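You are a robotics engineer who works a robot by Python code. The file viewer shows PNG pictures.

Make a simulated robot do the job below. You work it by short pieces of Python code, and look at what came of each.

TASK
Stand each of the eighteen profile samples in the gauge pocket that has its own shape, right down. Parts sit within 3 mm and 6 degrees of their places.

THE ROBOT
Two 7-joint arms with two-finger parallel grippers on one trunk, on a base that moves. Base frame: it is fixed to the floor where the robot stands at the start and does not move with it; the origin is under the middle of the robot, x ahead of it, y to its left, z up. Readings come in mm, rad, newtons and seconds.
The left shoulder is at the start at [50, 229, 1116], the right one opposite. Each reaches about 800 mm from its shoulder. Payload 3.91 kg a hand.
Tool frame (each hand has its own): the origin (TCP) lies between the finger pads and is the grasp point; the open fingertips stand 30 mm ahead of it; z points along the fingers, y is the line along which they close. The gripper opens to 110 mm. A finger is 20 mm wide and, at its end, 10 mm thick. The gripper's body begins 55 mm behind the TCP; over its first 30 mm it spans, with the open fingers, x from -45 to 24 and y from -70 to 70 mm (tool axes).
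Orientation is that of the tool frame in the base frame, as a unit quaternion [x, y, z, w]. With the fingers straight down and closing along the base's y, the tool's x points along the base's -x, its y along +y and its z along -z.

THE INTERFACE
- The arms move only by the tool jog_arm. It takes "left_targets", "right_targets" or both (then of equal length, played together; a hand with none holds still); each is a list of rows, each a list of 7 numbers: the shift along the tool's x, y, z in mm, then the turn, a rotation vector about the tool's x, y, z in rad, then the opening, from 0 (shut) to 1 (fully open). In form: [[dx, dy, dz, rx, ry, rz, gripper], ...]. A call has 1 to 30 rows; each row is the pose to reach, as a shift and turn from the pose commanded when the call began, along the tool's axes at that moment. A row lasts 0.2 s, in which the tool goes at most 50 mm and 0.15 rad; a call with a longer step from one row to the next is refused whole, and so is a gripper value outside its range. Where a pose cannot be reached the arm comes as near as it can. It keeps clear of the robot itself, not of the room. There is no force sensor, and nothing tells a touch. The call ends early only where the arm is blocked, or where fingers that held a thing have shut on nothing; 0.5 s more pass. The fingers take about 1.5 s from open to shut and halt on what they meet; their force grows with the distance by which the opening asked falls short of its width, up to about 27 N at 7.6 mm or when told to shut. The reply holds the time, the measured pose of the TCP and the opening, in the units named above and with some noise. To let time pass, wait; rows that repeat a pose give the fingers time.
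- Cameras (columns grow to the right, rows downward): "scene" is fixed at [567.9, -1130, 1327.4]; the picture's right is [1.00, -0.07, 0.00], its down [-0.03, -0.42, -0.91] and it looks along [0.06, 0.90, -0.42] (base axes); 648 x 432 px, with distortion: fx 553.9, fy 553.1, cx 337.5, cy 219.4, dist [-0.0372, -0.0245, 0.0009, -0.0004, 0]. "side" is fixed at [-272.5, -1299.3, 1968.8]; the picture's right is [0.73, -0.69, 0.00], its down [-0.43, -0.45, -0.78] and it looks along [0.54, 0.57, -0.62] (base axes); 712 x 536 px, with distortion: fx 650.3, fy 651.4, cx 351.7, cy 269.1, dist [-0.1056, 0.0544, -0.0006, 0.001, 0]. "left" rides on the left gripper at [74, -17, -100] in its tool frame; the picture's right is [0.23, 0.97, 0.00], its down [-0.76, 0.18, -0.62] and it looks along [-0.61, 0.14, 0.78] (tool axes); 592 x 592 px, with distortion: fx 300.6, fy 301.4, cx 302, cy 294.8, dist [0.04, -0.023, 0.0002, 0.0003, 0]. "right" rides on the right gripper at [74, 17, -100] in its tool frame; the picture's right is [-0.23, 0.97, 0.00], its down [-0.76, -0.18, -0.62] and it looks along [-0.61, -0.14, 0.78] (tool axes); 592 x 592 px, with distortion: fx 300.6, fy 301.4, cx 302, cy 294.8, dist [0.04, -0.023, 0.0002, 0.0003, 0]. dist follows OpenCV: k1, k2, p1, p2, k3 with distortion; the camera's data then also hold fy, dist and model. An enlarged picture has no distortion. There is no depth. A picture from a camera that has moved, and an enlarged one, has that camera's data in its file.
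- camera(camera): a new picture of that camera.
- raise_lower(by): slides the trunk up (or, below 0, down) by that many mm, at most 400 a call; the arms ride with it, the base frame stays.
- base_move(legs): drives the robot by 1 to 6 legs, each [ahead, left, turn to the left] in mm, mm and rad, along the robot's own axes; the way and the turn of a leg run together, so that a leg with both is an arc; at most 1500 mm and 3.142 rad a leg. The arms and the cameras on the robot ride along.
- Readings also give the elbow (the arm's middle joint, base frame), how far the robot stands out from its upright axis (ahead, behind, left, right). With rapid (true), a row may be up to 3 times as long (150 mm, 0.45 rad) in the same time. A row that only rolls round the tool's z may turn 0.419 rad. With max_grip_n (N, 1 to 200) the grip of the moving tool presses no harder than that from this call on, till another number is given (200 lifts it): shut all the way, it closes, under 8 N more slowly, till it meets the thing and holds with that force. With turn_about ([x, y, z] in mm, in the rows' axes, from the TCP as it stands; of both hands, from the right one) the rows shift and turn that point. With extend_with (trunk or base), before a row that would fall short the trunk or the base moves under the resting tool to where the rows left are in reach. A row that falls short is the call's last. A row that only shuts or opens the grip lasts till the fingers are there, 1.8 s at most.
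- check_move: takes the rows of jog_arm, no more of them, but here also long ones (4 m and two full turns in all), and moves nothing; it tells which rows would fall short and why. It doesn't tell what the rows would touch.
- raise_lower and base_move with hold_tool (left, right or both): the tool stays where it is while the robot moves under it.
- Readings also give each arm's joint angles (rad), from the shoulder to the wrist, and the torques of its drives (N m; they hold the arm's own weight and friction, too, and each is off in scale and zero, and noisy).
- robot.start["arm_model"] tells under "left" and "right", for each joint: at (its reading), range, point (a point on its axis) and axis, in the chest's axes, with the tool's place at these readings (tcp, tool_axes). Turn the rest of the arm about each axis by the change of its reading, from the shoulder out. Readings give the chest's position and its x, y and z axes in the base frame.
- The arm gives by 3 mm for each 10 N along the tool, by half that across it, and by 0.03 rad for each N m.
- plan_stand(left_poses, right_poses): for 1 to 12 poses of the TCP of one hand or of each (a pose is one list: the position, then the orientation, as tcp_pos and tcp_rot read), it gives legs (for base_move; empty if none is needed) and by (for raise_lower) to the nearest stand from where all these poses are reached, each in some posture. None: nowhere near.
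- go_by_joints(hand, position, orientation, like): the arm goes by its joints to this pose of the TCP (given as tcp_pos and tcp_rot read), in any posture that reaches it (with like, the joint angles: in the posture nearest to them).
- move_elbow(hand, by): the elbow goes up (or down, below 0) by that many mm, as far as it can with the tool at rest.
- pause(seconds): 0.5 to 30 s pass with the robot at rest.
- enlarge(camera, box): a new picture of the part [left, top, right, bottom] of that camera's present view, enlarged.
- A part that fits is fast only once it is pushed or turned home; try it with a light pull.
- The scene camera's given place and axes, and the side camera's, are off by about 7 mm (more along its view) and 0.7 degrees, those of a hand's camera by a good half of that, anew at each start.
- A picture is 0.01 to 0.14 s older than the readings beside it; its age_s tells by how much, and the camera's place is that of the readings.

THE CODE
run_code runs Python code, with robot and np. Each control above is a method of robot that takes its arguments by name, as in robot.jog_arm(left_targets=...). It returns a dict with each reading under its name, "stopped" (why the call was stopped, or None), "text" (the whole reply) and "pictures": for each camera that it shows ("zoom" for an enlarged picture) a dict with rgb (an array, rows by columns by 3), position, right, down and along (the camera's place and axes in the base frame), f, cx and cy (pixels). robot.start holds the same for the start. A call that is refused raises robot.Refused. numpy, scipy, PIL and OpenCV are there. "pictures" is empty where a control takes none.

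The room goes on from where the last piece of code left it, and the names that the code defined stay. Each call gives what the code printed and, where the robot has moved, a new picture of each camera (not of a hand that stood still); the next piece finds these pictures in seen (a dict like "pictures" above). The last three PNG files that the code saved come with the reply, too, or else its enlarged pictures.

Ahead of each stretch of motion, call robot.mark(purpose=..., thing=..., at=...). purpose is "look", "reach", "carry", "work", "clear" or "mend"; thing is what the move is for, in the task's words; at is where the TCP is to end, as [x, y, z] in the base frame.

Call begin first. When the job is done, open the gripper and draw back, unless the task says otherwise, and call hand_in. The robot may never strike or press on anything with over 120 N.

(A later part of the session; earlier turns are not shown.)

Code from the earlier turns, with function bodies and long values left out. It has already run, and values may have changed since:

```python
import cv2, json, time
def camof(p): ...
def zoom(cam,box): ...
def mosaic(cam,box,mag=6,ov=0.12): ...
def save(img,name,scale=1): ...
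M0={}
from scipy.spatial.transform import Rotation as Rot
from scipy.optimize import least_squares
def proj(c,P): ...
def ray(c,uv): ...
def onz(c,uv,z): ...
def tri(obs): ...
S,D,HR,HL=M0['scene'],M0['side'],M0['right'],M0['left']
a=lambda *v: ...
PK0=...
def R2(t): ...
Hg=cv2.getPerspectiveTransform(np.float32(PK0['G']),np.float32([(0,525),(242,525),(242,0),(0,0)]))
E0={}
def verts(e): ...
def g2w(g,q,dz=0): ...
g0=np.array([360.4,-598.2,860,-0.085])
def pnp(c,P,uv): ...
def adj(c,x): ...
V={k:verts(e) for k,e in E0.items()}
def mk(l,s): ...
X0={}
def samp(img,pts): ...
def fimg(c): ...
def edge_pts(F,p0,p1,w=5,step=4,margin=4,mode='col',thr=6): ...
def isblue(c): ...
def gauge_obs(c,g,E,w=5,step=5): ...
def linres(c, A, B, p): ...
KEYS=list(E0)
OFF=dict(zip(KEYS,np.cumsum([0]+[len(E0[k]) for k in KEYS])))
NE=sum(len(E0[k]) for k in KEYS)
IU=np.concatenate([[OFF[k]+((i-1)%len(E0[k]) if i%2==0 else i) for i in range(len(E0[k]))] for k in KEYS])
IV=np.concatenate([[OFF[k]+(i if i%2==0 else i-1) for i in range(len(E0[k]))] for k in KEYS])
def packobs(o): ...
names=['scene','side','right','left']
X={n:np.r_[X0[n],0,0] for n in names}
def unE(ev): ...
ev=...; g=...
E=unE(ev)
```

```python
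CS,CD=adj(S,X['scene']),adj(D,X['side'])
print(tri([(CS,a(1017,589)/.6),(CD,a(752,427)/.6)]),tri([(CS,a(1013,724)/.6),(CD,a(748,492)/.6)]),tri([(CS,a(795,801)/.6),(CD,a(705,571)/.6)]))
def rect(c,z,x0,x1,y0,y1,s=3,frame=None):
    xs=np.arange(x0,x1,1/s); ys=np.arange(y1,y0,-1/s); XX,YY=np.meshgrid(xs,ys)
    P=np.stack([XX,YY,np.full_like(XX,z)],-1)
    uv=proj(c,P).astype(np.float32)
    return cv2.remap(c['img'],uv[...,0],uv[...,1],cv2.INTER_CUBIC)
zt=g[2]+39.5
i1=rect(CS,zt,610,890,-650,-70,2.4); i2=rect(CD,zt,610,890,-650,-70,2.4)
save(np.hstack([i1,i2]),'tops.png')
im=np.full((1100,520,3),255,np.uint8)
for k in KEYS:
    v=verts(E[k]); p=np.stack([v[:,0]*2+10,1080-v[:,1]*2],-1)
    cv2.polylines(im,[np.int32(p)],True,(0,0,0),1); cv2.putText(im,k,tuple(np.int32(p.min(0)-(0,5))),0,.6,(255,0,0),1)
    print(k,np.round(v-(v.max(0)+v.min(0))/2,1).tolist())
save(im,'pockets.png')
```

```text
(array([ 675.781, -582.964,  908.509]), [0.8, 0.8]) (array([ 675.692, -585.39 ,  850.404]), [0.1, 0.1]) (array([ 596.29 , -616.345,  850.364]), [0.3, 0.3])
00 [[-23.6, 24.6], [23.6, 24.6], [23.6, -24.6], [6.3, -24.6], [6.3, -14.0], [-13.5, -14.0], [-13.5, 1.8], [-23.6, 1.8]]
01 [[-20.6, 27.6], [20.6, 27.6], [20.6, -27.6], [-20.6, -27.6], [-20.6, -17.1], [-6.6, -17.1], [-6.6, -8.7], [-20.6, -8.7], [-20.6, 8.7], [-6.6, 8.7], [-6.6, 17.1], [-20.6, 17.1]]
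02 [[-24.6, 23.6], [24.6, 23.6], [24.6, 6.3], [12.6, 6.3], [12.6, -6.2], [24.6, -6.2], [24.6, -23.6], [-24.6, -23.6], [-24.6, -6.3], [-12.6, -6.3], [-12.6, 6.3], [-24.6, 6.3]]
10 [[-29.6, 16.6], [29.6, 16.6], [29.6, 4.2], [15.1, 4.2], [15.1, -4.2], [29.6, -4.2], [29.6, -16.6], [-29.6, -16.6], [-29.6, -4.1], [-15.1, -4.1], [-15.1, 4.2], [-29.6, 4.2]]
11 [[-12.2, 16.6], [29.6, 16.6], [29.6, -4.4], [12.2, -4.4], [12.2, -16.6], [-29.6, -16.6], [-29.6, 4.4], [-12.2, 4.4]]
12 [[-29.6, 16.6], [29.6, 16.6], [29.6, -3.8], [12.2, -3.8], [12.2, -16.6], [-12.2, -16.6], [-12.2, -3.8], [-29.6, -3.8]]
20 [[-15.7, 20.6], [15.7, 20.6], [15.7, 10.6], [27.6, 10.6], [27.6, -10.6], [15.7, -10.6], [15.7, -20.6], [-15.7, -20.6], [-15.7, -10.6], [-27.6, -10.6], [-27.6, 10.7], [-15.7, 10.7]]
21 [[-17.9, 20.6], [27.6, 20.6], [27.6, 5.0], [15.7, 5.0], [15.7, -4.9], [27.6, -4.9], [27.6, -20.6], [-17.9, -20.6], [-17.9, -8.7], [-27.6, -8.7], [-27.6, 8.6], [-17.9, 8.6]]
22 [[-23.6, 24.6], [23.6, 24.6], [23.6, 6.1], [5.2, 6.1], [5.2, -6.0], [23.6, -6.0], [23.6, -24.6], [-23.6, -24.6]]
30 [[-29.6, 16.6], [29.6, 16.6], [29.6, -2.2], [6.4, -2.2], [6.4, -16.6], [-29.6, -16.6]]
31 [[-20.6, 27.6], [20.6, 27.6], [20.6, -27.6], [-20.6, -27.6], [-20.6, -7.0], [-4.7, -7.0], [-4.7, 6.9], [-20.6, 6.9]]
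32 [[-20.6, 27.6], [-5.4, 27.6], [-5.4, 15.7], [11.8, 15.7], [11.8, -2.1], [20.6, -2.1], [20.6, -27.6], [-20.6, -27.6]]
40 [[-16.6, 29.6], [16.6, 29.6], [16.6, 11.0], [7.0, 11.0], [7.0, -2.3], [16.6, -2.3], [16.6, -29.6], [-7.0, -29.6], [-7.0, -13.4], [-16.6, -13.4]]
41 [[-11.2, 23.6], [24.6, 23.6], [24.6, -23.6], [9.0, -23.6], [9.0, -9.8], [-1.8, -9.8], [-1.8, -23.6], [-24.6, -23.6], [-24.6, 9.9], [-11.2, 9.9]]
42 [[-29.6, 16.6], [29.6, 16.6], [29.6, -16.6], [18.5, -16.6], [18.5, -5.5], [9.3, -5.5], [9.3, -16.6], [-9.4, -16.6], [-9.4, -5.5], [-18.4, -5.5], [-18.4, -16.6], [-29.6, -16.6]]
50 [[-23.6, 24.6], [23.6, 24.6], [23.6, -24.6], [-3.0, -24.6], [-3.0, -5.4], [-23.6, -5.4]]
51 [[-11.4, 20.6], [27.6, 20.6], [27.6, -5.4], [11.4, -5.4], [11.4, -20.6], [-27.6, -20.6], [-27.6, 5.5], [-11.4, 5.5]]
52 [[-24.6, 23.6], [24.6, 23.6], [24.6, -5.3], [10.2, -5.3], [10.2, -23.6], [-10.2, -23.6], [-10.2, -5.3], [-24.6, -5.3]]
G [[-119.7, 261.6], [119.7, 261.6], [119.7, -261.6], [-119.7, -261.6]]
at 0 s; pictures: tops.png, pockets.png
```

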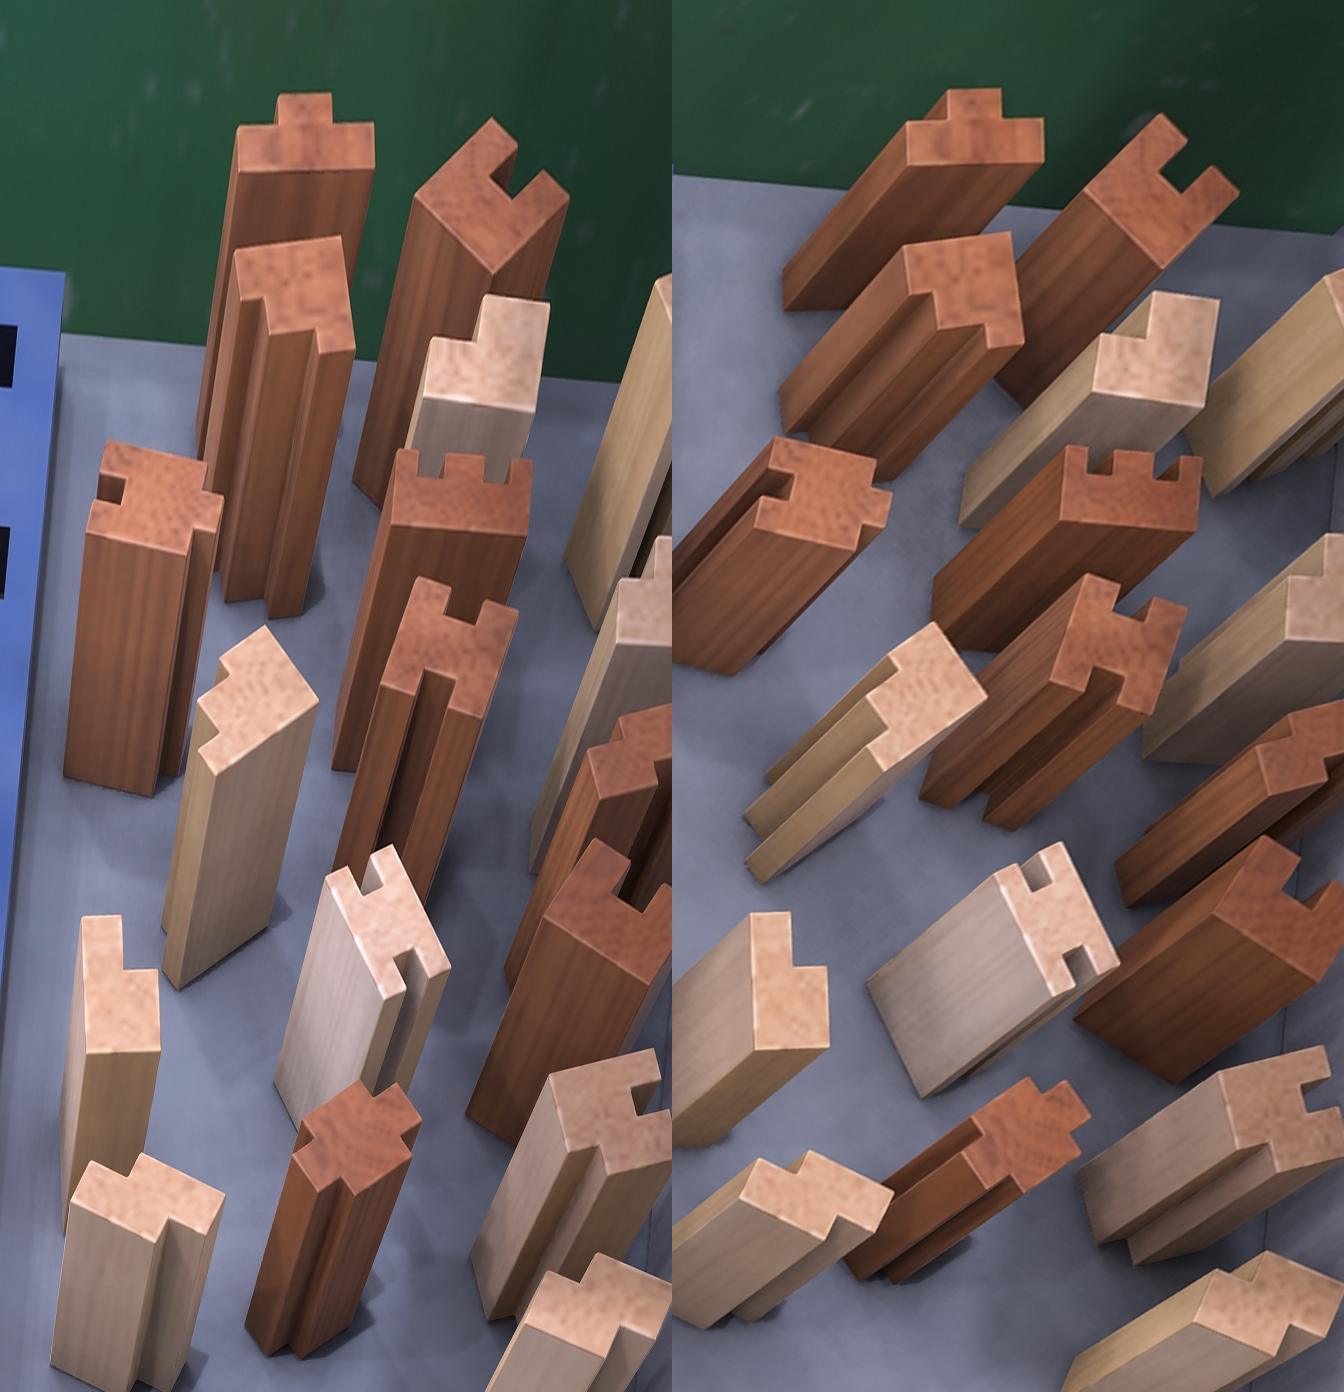

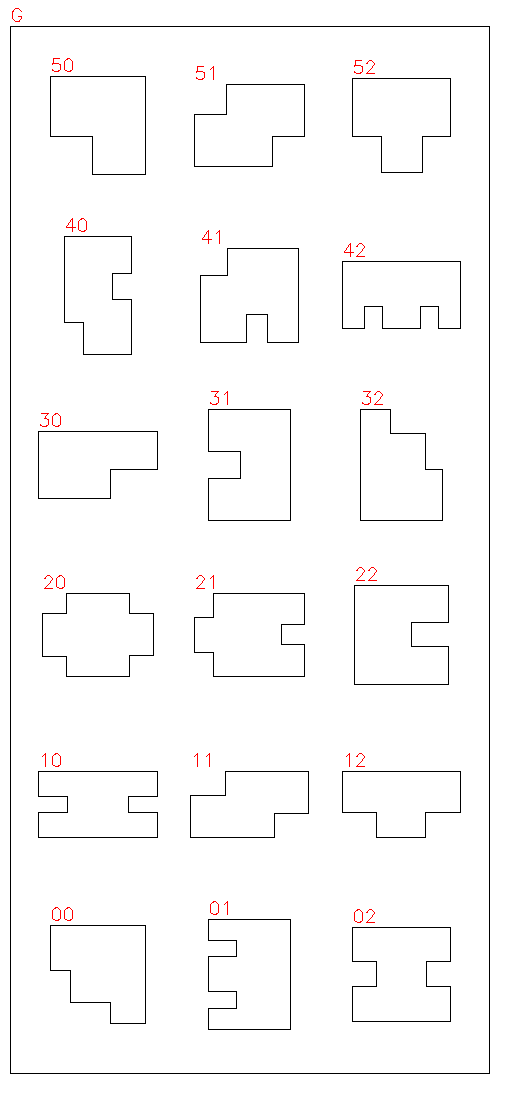

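```python
CEN={k:(verts(E[k]).max(0)+verts(E[k]).min(0))/2 for k in KEYS}
PKS=[k for k in KEYS if k!='G']
def shape(k,c):
    v=verts(E[k])-CEN[k]; t=np.roll(v,-1,0)-v; t/=np.linalg.norm(t,axis=1)[:,None]
    nin=np.stack([t[:,1],-t[:,0]],-1)
    return v+c*(nin+np.roll(nin,1,0))
cs=[(990,66),(1138,80),(1342,101),(1003,112),(1168,128),(910,189),(1168,180),(1190,238),(1378,213),(1412,273),(1427,360),(1025,270),(1198,372),(935,425),(1225,504),(1503,474),(998,558),(1578,612)]
zt=909.0
cw=onz(CS,np.array(cs)/.6,zt)
found=[]
for j,c in enumerate(cw):
    G_=0
    for cam in (CS,CD):
        im=cv2.GaussianBlur(rect(cam,zt,c[0]-55,c[0]+55,c[1]-55,c[1]+55,2)[:220,:220].astype(np.float32),(0,0),1.2)
        gm=np.sqrt((cv2.Sobel(im,-1,1,0)**2+cv2.Sobel(im,-1,0,1)**2).sum(-1))
        G_=G_+np.minimum(gm,90)/180
    best=[]
    for k in PKS:
        b=(-1,)
        for th in np.radians(np.arange(0,360,3)):
            T=np.zeros((160,160),np.uint8); v=shape(k,1.7)@R2(th).T
            cv2.polylines(T,[np.int32(np.round(np.stack([80+2*v[:,0],80-2*v[:,1]],-1)*16))],True,255,1,cv2.LINE_AA,4)
            T=T.astype(np.float32);T/=T.sum()
            m=cv2.matchTemplate(G_,T,cv2.TM_CCORR); _,mx,_,loc=cv2.minMaxLoc(m)
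            if mx>b[0]: b=(mx,k,c[0]-55+(loc[0]+80)/2,c[1]+55-(loc[1]+80)/2,th)
        best.append(b)
    best.sort(reverse=True); found.append(best[0])
    print(j,best[0][1],np.round([best[0][0],best[0][2],best[0][3],np.degrees(best[0][4])],2),[(b[1],round(b[0],2)) for b in best[1:3]])
print(len({f[1] for f in found}))
```

```text
0 12 [   0.82  737.81 -120.5   180.  ] [('11', 0.67), ('40', 0.63)]
1 22 [   0.89  816.18 -146.86   45.  ] [('50', 0.73), ('00', 0.71)]
2 01 [   0.88  916.64 -190.54  111.  ] [('31', 0.84), ('52', 0.75)]
3 00 [   0.8   733.41 -190.87    9.  ] [('50', 0.74), ('52', 0.72)]
4 50 [   0.85  813.51 -210.51  261.  ] [('52', 0.74), ('00', 0.74)]
5 21 [   0.86  676.22 -273.81  168.  ] [('20', 0.71), ('00', 0.7)]
6 42 [   0.71  803.03 -271.33  174.  ] [('30', 0.64), ('12', 0.64)]
7 02 [   0.77  798.71 -335.66   72.  ] [('22', 0.77), ('50', 0.7)]
8 52 [   0.8   893.04 -313.3   177.  ] [('41', 0.7), ('50', 0.69)]
9 40 [   0.75  885.02 -377.45  285.  ] [('11', 0.63), ('30', 0.63)]
10 31 [   0.72  870.35 -445.77  237.  ] [('00', 0.68), ('32', 0.65)]
11 32 [   0.89  710.29 -358.12  126.  ] [('30', 0.73), ('21', 0.73)]
12 10 [   0.92  773.07 -450.67  117.  ] [('30', 0.81), ('42', 0.78)]
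13 30 [   0.86  660.37 -476.71   93.  ] [('12', 0.75), ('11', 0.74)]
14 20 [   0.82  759.51 -541.33   33.  ] [('32', 0.68), ('40', 0.66)]
15 41 [   0.89  867.58 -532.04  105.  ] [('50', 0.72), ('00', 0.71)]
16 11 [   0.9   671.91 -566.53  153.  ] [('40', 0.75), ('12', 0.71)]
17 51 [   0.81  861.15 -611.53  156.  ] [('11', 0.69), ('32', 0.67)]
18
at 0 s; pictures: none, as the robot has not moved
```

```python
def boxes(v):
    xs=np.unique(np.round(v[:,0],4)); out=[]
    for x0,x1 in zip(xs[:-1],xs[1:]):
        xm=(x0+x1)/2; ys=sorted(v[i,1] for i in range(0,len(v),2) if min(v[i,0],v[(i+1)%len(v),0])<xm<max(v[i,0],v[(i+1)%len(v),0]))
        for y0,y1 in zip(ys[::2],ys[1::2]): out.append((x0,y0,x1,y1))
    return np.array(out)
def T4(R,p):
    T=np.eye(4);T[:3,:3]=R;T[:3,3]=p;return T
def Rz(t): return Rot.from_rotvec([0,0,t]).as_matrix()
def ap(T,P): return np.asarray(P,float)@T[:3,:3].T+T[:3,3]
inv=np.linalg.inv
HP=58.5; CL=1.6
def solid(k,T,c=None,h=None,shr=0.25):
    c=CL if c is None else c; h=HP if h is None else h
    b=boxes(shape(k,c+shr)); n=len(b)
    return (T,np.c_[b[:,:2],np.full(n,shr)],np.c_[b[:,2:],np.full(n,h-shr)])
def hidden(P,C,solids):
    hid=np.zeros(len(P),bool)
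    for T,lo,hi in solids:
        Ti=inv(T); p=ap(Ti,P); d=ap(Ti,C)-p; d[np.abs(d)<1e-9]=1e-9
        t0=(lo[None]-p[:,None])/d[:,None]; t1=(hi[None]-p[:,None])/d[:,None]
        tn=np.minimum(t0,t1).max(-1); tf=np.maximum(t0,t1).min(-1)
        hid|=((tn<tf)&(tf>0)&(tn<1)).any(1)
    return hid
def pedges(k,c,h):
    v=shape(k,c);n=len(v);w=np.roll(v,-1,0)
    top=np.c_[v,np.full(n,h)];bot=np.c_[v,np.zeros(n)]
    return np.vstack([top,bot,bot]),np.vstack([np.roll(top,-1,0),top,np.roll(bot,-1,0)])
def part_obs(cam,k,T,others,w=5,step=6,thr=3.5,kinds=(0,1,2)):
    F=fimg(cam); A,B=pedges(k,CL,HP); A=ap(T,A);B=ap(T,B); n=len(A)//3
    sol=[solid(k,T)]+others; ids=[];pts=[]
    for i in range(len(A)):
        if i//n not in kinds: continue
        tt=np.linspace(0,1,41); P=A[i]+tt[:,None]*(B[i]-A[i]); vis=~hidden(P,cam['C'],sol)
        j=0
        while j<41:
            if not vis[j]: j+=1;continue
            m=j
            while m+1<41 and vis[m+1]: m+=1
            if m-j>=4:
                p,s,_,_=edge_pts(F,proj(cam,P[j]),proj(cam,P[m]),w=w,step=step,margin=5,thr=thr)
                if len(p): ids+=[i]*len(p);pts.append(p)
            j=m+1
    return np.array(ids,int),(np.concatenate(pts) if pts else np.zeros((0,2)))
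ZT=850.4
PART={f[1]:T4(Rz(f[4]),[f[2],f[3],ZT]) for f in found}
for cam in(CS,CD): fimg(cam)
def yaw(T): return np.arctan2(T[1,0],T[0,0])
for k in PKS:
    for w in (7,3):
        oth=[solid(q,PART[q],shr=-1.5) for q in PKS if q!=k]
        ob=[part_obs(c,k,PART[k],oth,w=w) for c in(CS,CD)]
        def res(x):
            A,B=pedges(k,x[4],x[5]);T=T4(Rz(x[3]),x[:3]);A=ap(T,A);B=ap(T,B)
            return np.concatenate([linres(c,A[i],B[i],p) for c,(i,p) in zip((CS,CD),ob)])
        s=least_squares(res,np.r_[PART[k][:3,3],yaw(PART[k]),CL,HP],loss='cauchy',f_scale=0.7,x_scale=[1,1,1,.03,1,1])
        PART[k]=T4(Rz(s.x[3]),np.r_[s.x[:2],ZT])
    print(k,s.x[:3],round(np.degrees(s.x[3]),1),s.x[4:],round(s.x[2]+s.x[5],2),len(s.fun),round(np.median(np.abs(s.fun)),2),round((np.abs(s.fun)<1.5).mean(),2))
def draw(cam,items,sols=(),img=None,col=(0,255,0)):
    im=cam['img'].copy() if img is None else img
    sol=[solid(k,T) for k,T in items]+list(sols)
    for k,T in items:
        A,B=pedges(k,CL,HP);A=ap(T,A);B=ap(T,B)
        P=np.concatenate([A[i]+np.linspace(0,1,int(np.linalg.norm(B[i]-A[i])*.8)+2)[:,None]*(B[i]-A[i]) for i in range(len(A))])
        P=P[~hidden(P,cam['C'],sol)]
        for u in proj(cam,P):
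            if np.abs(u).max()<1e4: cv2.circle(im,tuple(np.int32(np.round(u*16))),12,col,-1,cv2.LINE_AA,4)
    return im
save(draw(CS,list(PART.items()))[50:1350,1380:2850],'fit_scene.png'); save(draw(CD,list(PART.items()))[50:870,540:1680],'fit_side.png',1.3)
```

```text
00 [ 733.5   -190.187  849.536] 8.2 [ 1.014 59.21 ] 908.75 340 0.34 0.96
01 [ 916.124 -190.844  850.091] 112.3 [ 0.971 58.845] 908.94 377 0.36 0.98
02 [ 797.821 -336.416  849.718] 71.5 [ 0.983 59.276] 908.99 350 0.32 0.91
10 [ 772.573 -450.654  849.731] 115.8 [ 0.877 58.981] 908.71 257 0.27 0.9
11 [ 671.784 -566.503  850.194] 153.5 [ 0.891 58.925] 909.12 270 0.25 0.89
12 [ 738.024 -120.112  849.729] -178.0 [ 0.872 59.045] 908.77 187 0.24 0.99
20 [ 759.42  -541.333  850.086] 34.9 [ 0.935 58.949] 909.04 293 0.4 0.95
21 [ 675.9   -274.765  850.022] 166.9 [ 0.878 59.006] 909.03 303 0.32 0.95
22 [ 816.121 -146.978  849.49 ] 45.1 [ 0.857 59.284] 908.77 163 0.38 1.0
30 [ 660.704 -476.744  849.683] 92.0 [ 0.975 59.183] 908.87 215 0.2 0.99
31 [ 870.102 -446.583  849.691] -122.7 [ 0.971 59.171] 908.86 239 0.4 0.97
32 [ 710.772 -357.839  849.442] 125.5 [ 0.833 59.301] 908.74 255 0.27 0.97
40 [ 884.715 -377.24   850.042] -75.1 [ 0.882 58.84 ] 908.88 245 0.22 0.94
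41 [ 867.361 -531.895  849.653] 104.2 [ 0.932 59.187] 908.84 320 0.24 0.95
42 [ 803.34  -271.439  849.875] 175.4 [ 0.933 59.118] 908.99 229 0.27 1.0
50 [ 813.524 -211.999  849.865] -98.1 [ 0.871 59.158] 909.02 151 0.24 1.0
51 [ 861.642 -611.388  850.051] 156.7 [ 1.027 58.839] 908.89 274 0.25 0.99
52 [ 892.63  -312.907  849.768] 177.3 [ 0.974 59.065] 908.83 210 0.29 1.0
at 0 s; pictures: fit_scene.png, fit_side.png
```

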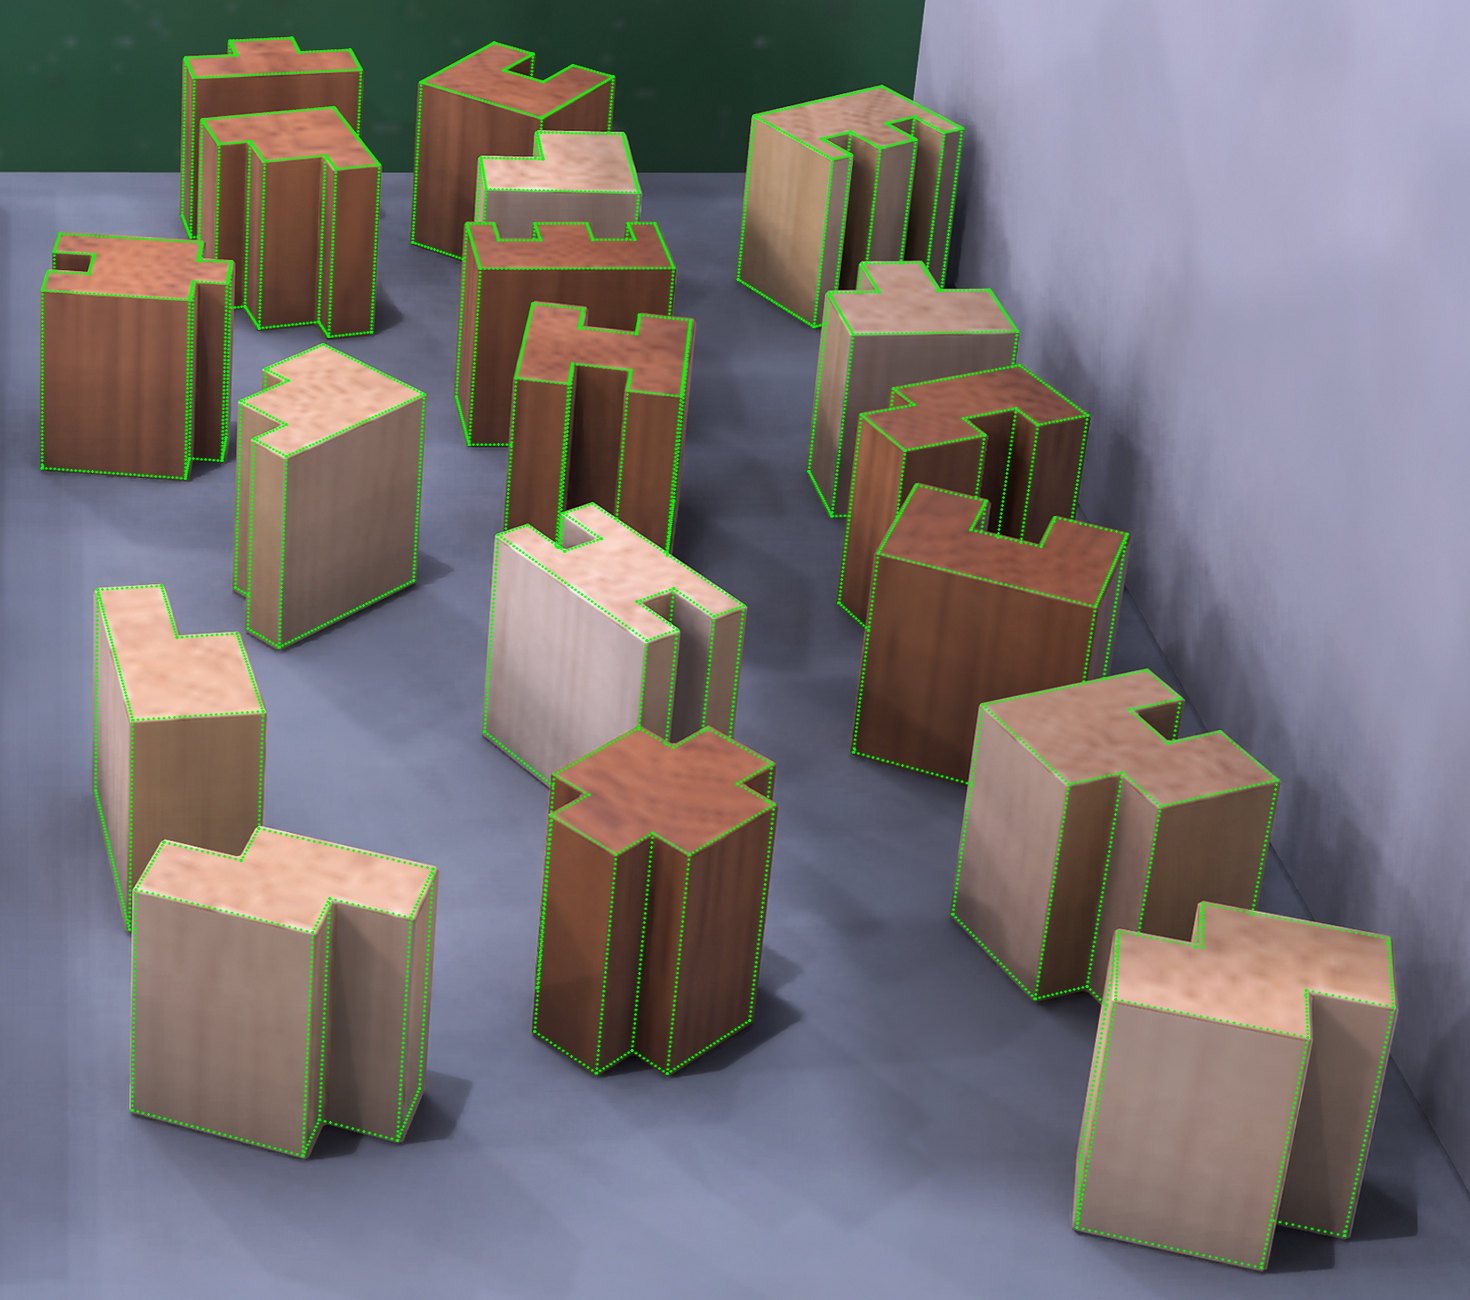

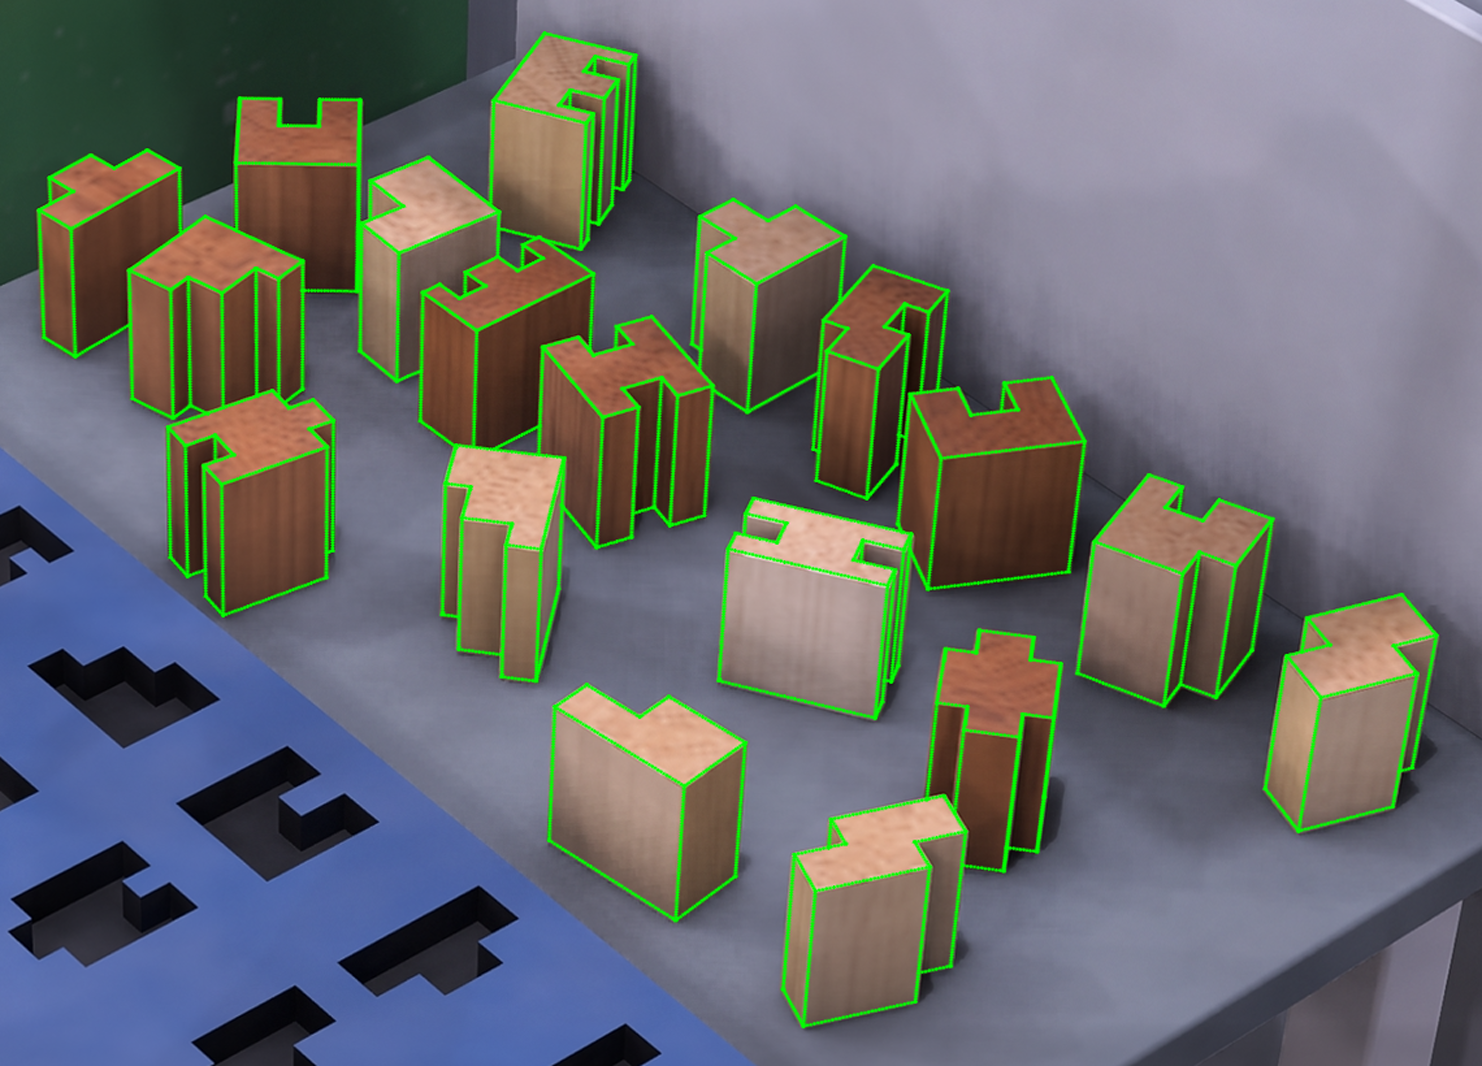

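```python
CL=0.92;HP=59.08;ZT=849.8
for k in PKS: PART[k][2,3]=ZT
WS=adj(mosaic('scene',[0,0,648,432],mag=2.5),X['scene']); WD=adj(mosaic('side',[0,0,712,536],mag=2.5),X['side'])
save(WS['img'],'ws.png');save(WD['img'],'wd.png')
GS=adj(mosaic('scene',[20,0,260,210],mag=6),X['scene']); save(GS['img'],'gs.png')
```

```text
at 0 s; pictures: ws.png, wd.png, gs.png
```

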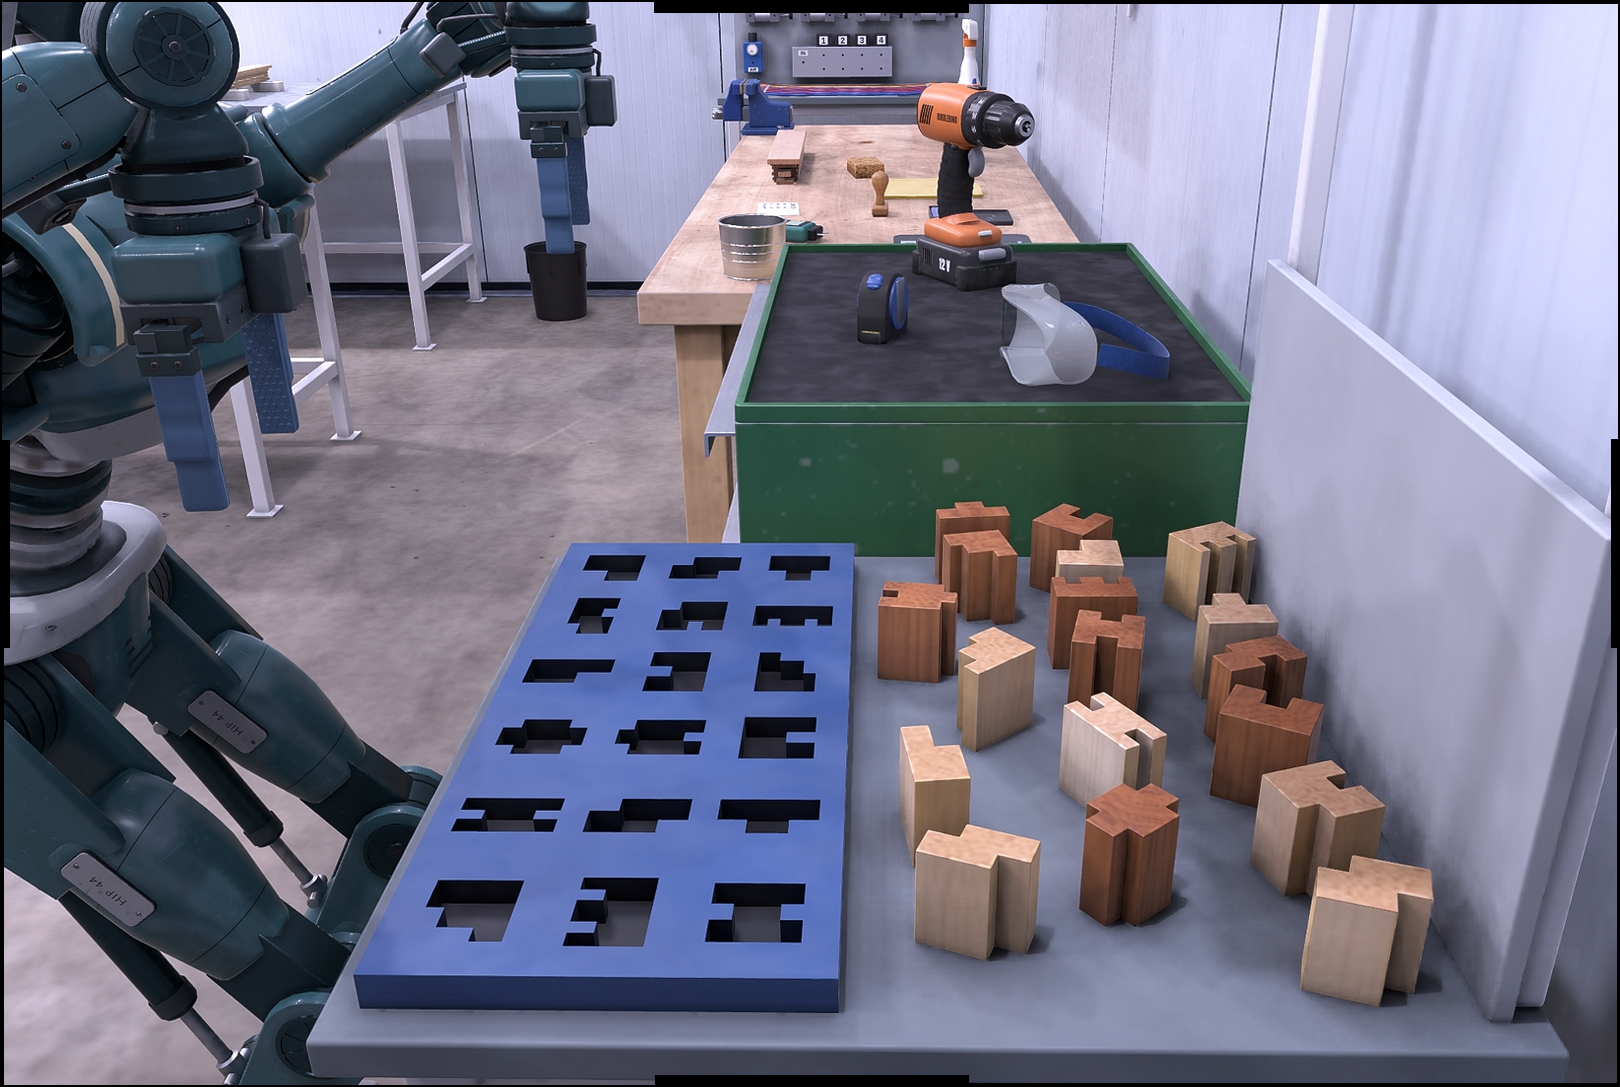

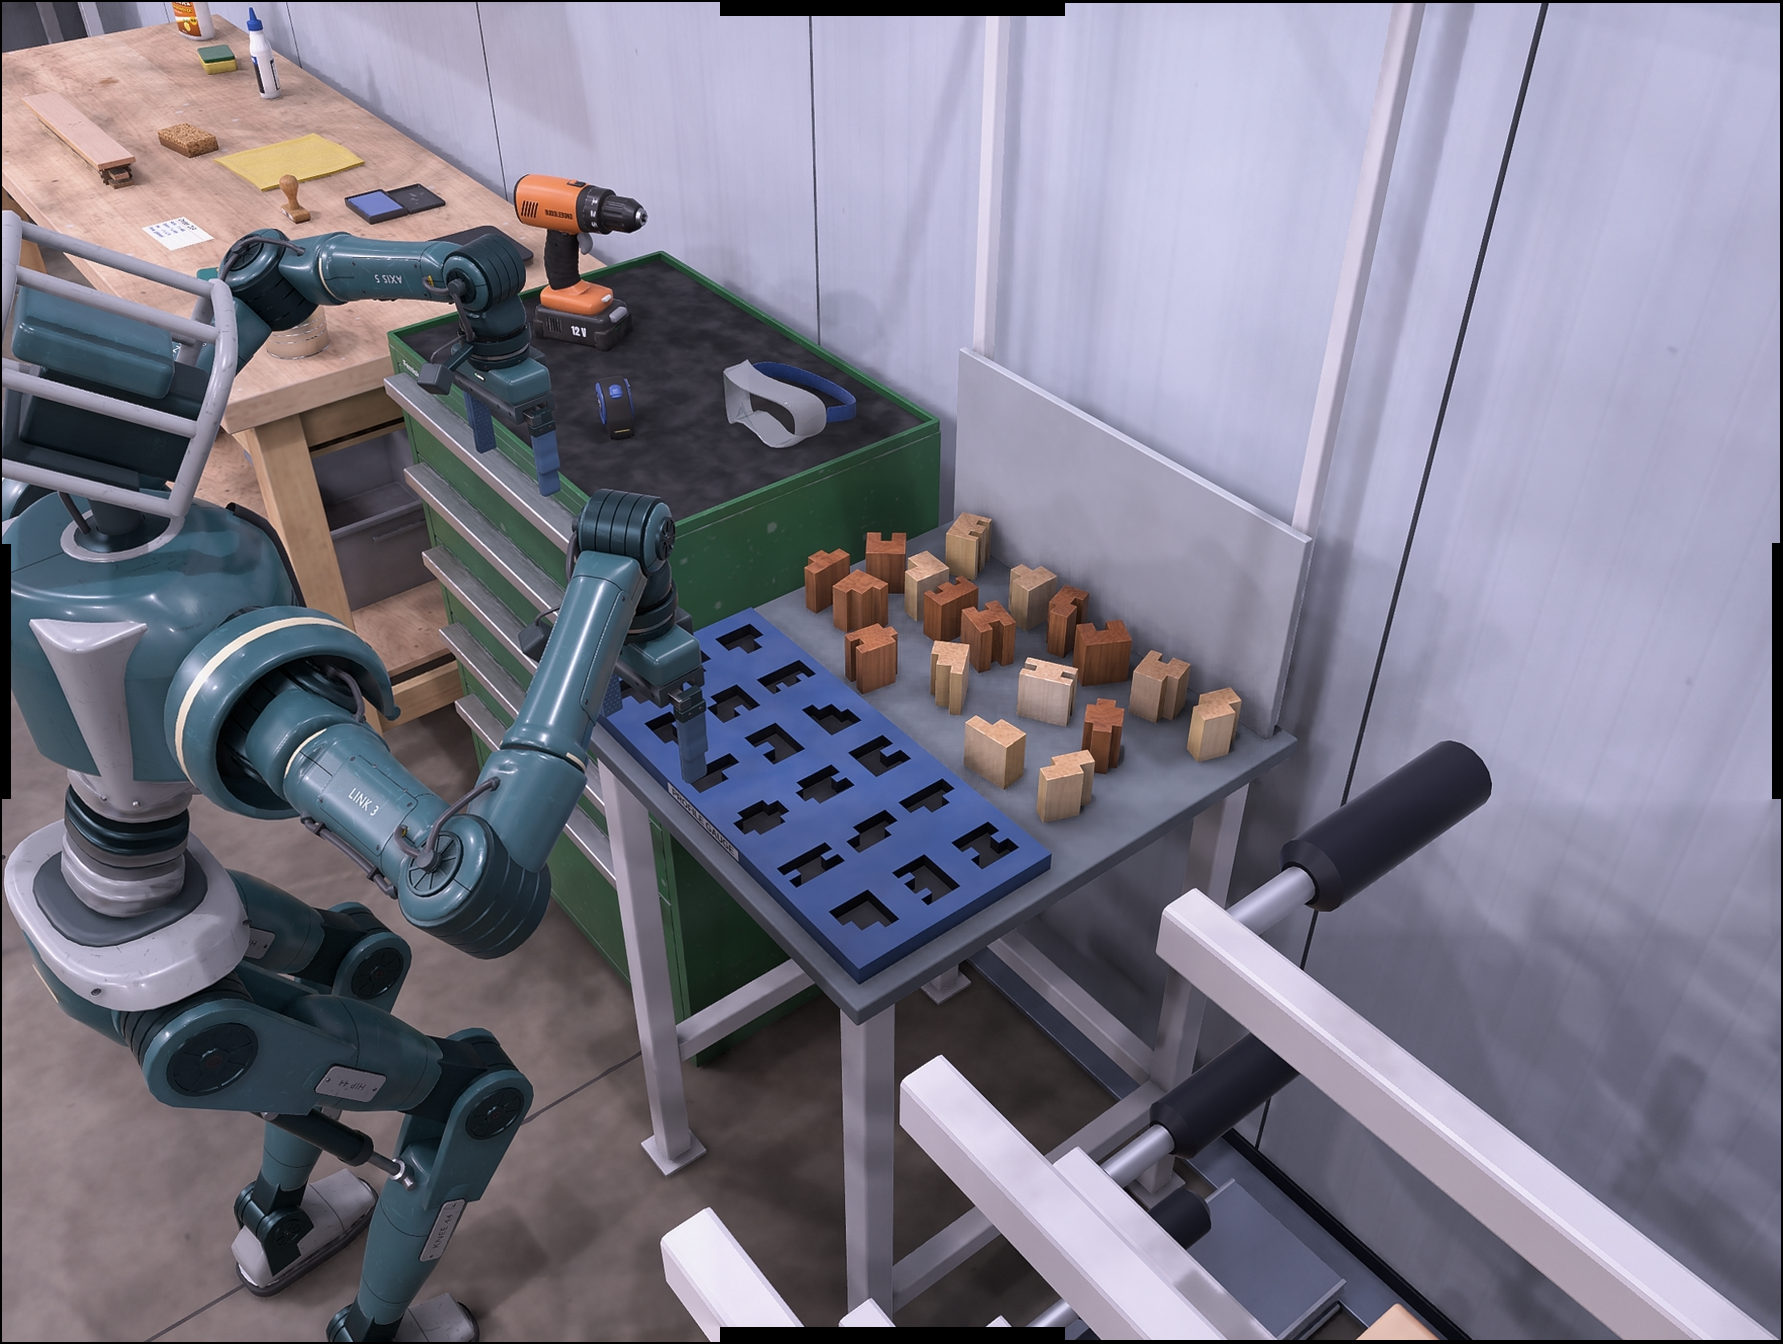

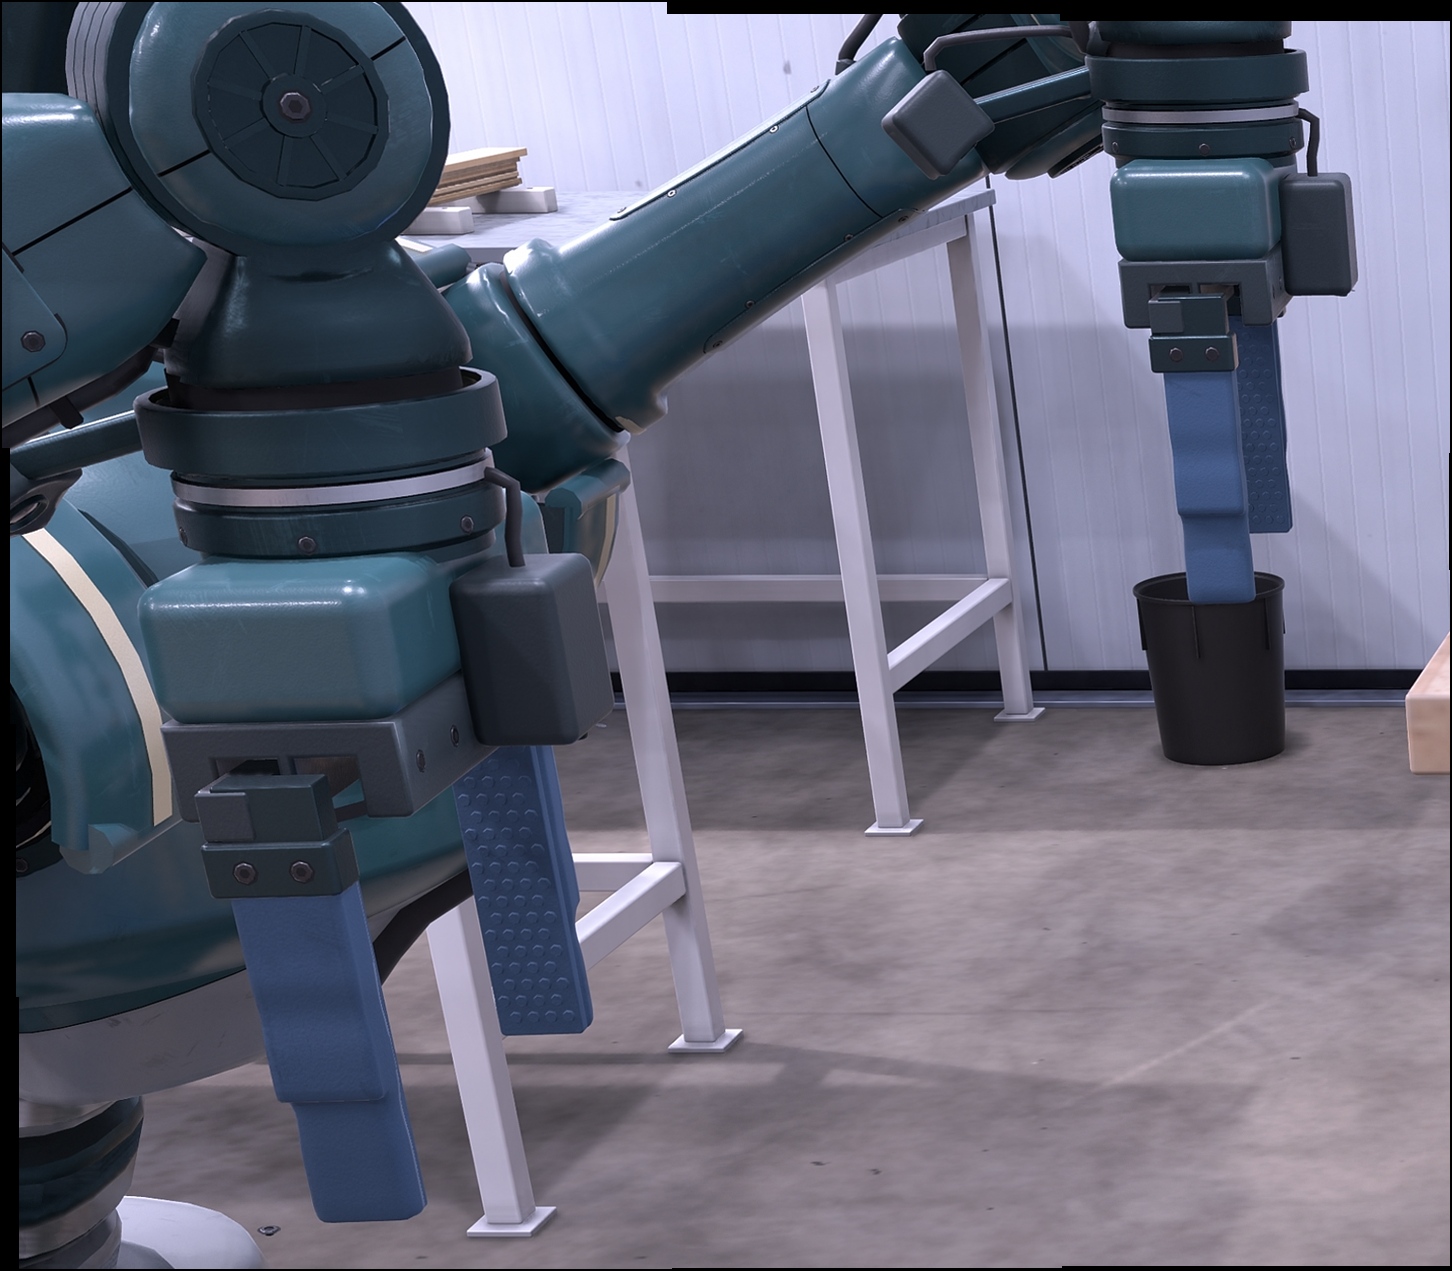

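```python
def w2g(P): P=np.asarray(P,float); return np.concatenate([(P[...,:2]-g[:2])@R2(g[3]),P[...,2:]],-1)
for nm,u1,u2 in [('panel top far',(1268,262),(960,349)),('panel top near',(1608,540),(1306,543)),('panel bot near',(1492,1019),(1268,739)),('cab corner',(736,404),(676,528)),('cab far left',(785,244),(388,333)),('cab far right',(1131,243),(660,252)),('table near-left',(307,1042),(858,1012)),('table near right',(1568,1053),(1297,738)),('drill chuck',(1028,127),(643,215)),('tape',(875,280),(615,389)),('knee R',(305,1040),(490,1110)),('knee L',(398,853),(372,972))]:
    P,e=tri([(WS,u1),(WD,u2)]); print(nm,P,e,w2g(P))
for nm,u,z in [('leg far foot',(672,1152),0),('table far-left',(590,733),850),('foot L tip',(375,1195),10),('foot R tip',(475,1325),10),('cab foot',(697,1065),0)]:
    P=onz(WD,u,z); print(nm,P,w2g(P))
for z in (900,1100,1200,1300,1400): print(z,onz(WD,[(1190,890),(935,1058),(705,1210),(1460,760)],z).round().tolist())
for k in PKS:
    v=w2g(ap(PART[k],np.c_[shape(k,.7),np.zeros(len(E[k]))])); print(k,w2g(PART[k][:3,3]).round(1),round(np.degrees(yaw(PART[k])-g[3]),1),v[:,0].max().round(1))
q=[0,1,0,0]
print(robot.plan_stand(right_poses=[[916,-190,915]+q,[861,-611,915]+q,[405,-549,915]+q,[444,-126,915]+q])['text'])
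print(robot.plan_stand(right_poses=[[861,-611,915]+q,[405,-549,915]+q],left_poses=[[916,-190,915]+q,[444,-126,915]+q])['text'])
GD=adj(mosaic('side',[150,100,300,330],mag=6),X['side']); save(GD['img'],'gd.png')
```

```text
panel top far [ 961.206 -122.33  1107.111] [0.6, 0.6] [ 558.545  528.414 1107.111]
panel top near [ 911.633 -648.835 1108.166] [0.1, 0.1] [ 556.947   -0.417 1108.166]
panel bot near [ 911.624 -650.553  853.931] [0.6, 0.6] [557.094  -2.129 853.931]
cab corner [ 555.236  -78.914 1001.741] [11.5, 11.5] [ 150.31   534.816 1001.741]
cab far left [609.498 658.024 969.104] [0.5, 0.5] [ 137.484 1273.638  969.104]
cab far right [1063.142  623.718  966.132] [1.7, 1.7] [ 592.37  1280.633  966.132]
table near-left [ 336.845 -615.08   847.885] [1.0, 1.0] [-18.533 -18.954 847.885]
table near right [ 940.639 -668.932  848.828] [0.0, 0.0] [587.657 -17.8   848.828]
drill chuck [ 872.602  384.203 1147.443] [1.3, 1.3] [ 424.347 1024.818 1147.443]
tape [ 689.457  215.609 1022.233] [0.7, 0.7] [ 257.255  840.302 1022.233]
knee R [ 146.681 -190.251  452.263] [1.1, 1.1] [-246.458  386.869  452.263]
knee L [156.8   108.22  430.427] [1.8, 1.8] [-263.461  685.027  430.427]
leg far foot [ 426.904 -104.365    0.   ] [ 24.817 497.826   0.   ]
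table far-left [ 383.419 -131.559  850.   ] [-16.021 466.799 850.   ]
foot L tip [ 74.177 122.671  10.   ] [-347.055  691.922   10.   ]
foot R tip [  72.521 -143.154   10.   ] [-324.585  427.043   10.   ]
cab foot [549.584  -6.861   0.   ] [138.144 606.059   0.   ]
900 [[631.0, -755.0, 900.0], [322.0, -728.0, 900.0], [92.0, -708.0, 900.0], [978.0, -833.0, 900.0]]
1100 [[461.0, -857.0, 1100.0], [210.0, -834.0, 1100.0], [23.0, -818.0, 1100.0], [743.0, -920.0, 1100.0]]
1200 [[376.0, -907.0, 1200.0], [154.0, -888.0, 1200.0], [-11.0, -873.0, 1200.0], [626.0, -963.0, 1200.0]]
1300 [[292.0, -958.0, 1300.0], [98.0, -941.0, 1300.0], [-45.0, -928.0, 1300.0], [509.0, -1006.0, 1300.0]]
1400 [[207.0, -1009.0, 1400.0], [42.0, -994.0, 1400.0], [-80.0, -983.0, 1400.0], [391.0, -1050.0, 1400.0]]
00 [337.9 440.2 849.8] 13.4 365.8
01 [519.9 456.1 849.8] 117.5 552.9
02 [415.3 300.4 849.8] 76.7 443.0
10 [400.5 184.3 849.8] 121.0 429.0
11 [310.6  59.8 849.8] 158.8 343.3
12 [336.1 510.4 849.8] -172.8 366.7
20 [395.6  92.8 849.8] 40.1 422.5
21 [288.2 350.7 849.8] 172.1 316.0
22 [416.3 490.7 849.8] 50.4 449.3
30 [291.4 148.2 849.8] 97.2 310.9
31 [497.2 197.2 849.8] -117.5 530.3
32 [330.5 271.2 849.8] 130.8 363.9
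40 [505.5 267.6 849.8] -69.9 538.1
41 [502.2 112.  849.8] 109.4 531.8
42 [414.9 365.6 849.8] 180.6 443.9
50 [419.6 425.7 849.8] -92.9 444.7
51 [503.8  32.3 849.8] 161.9 535.5
52 [507.5 332.4 849.8] 182.5 532.4
legs: None
by: None
legs: None
by: None
at 0 s; pictures: scene, side, gd.png
```

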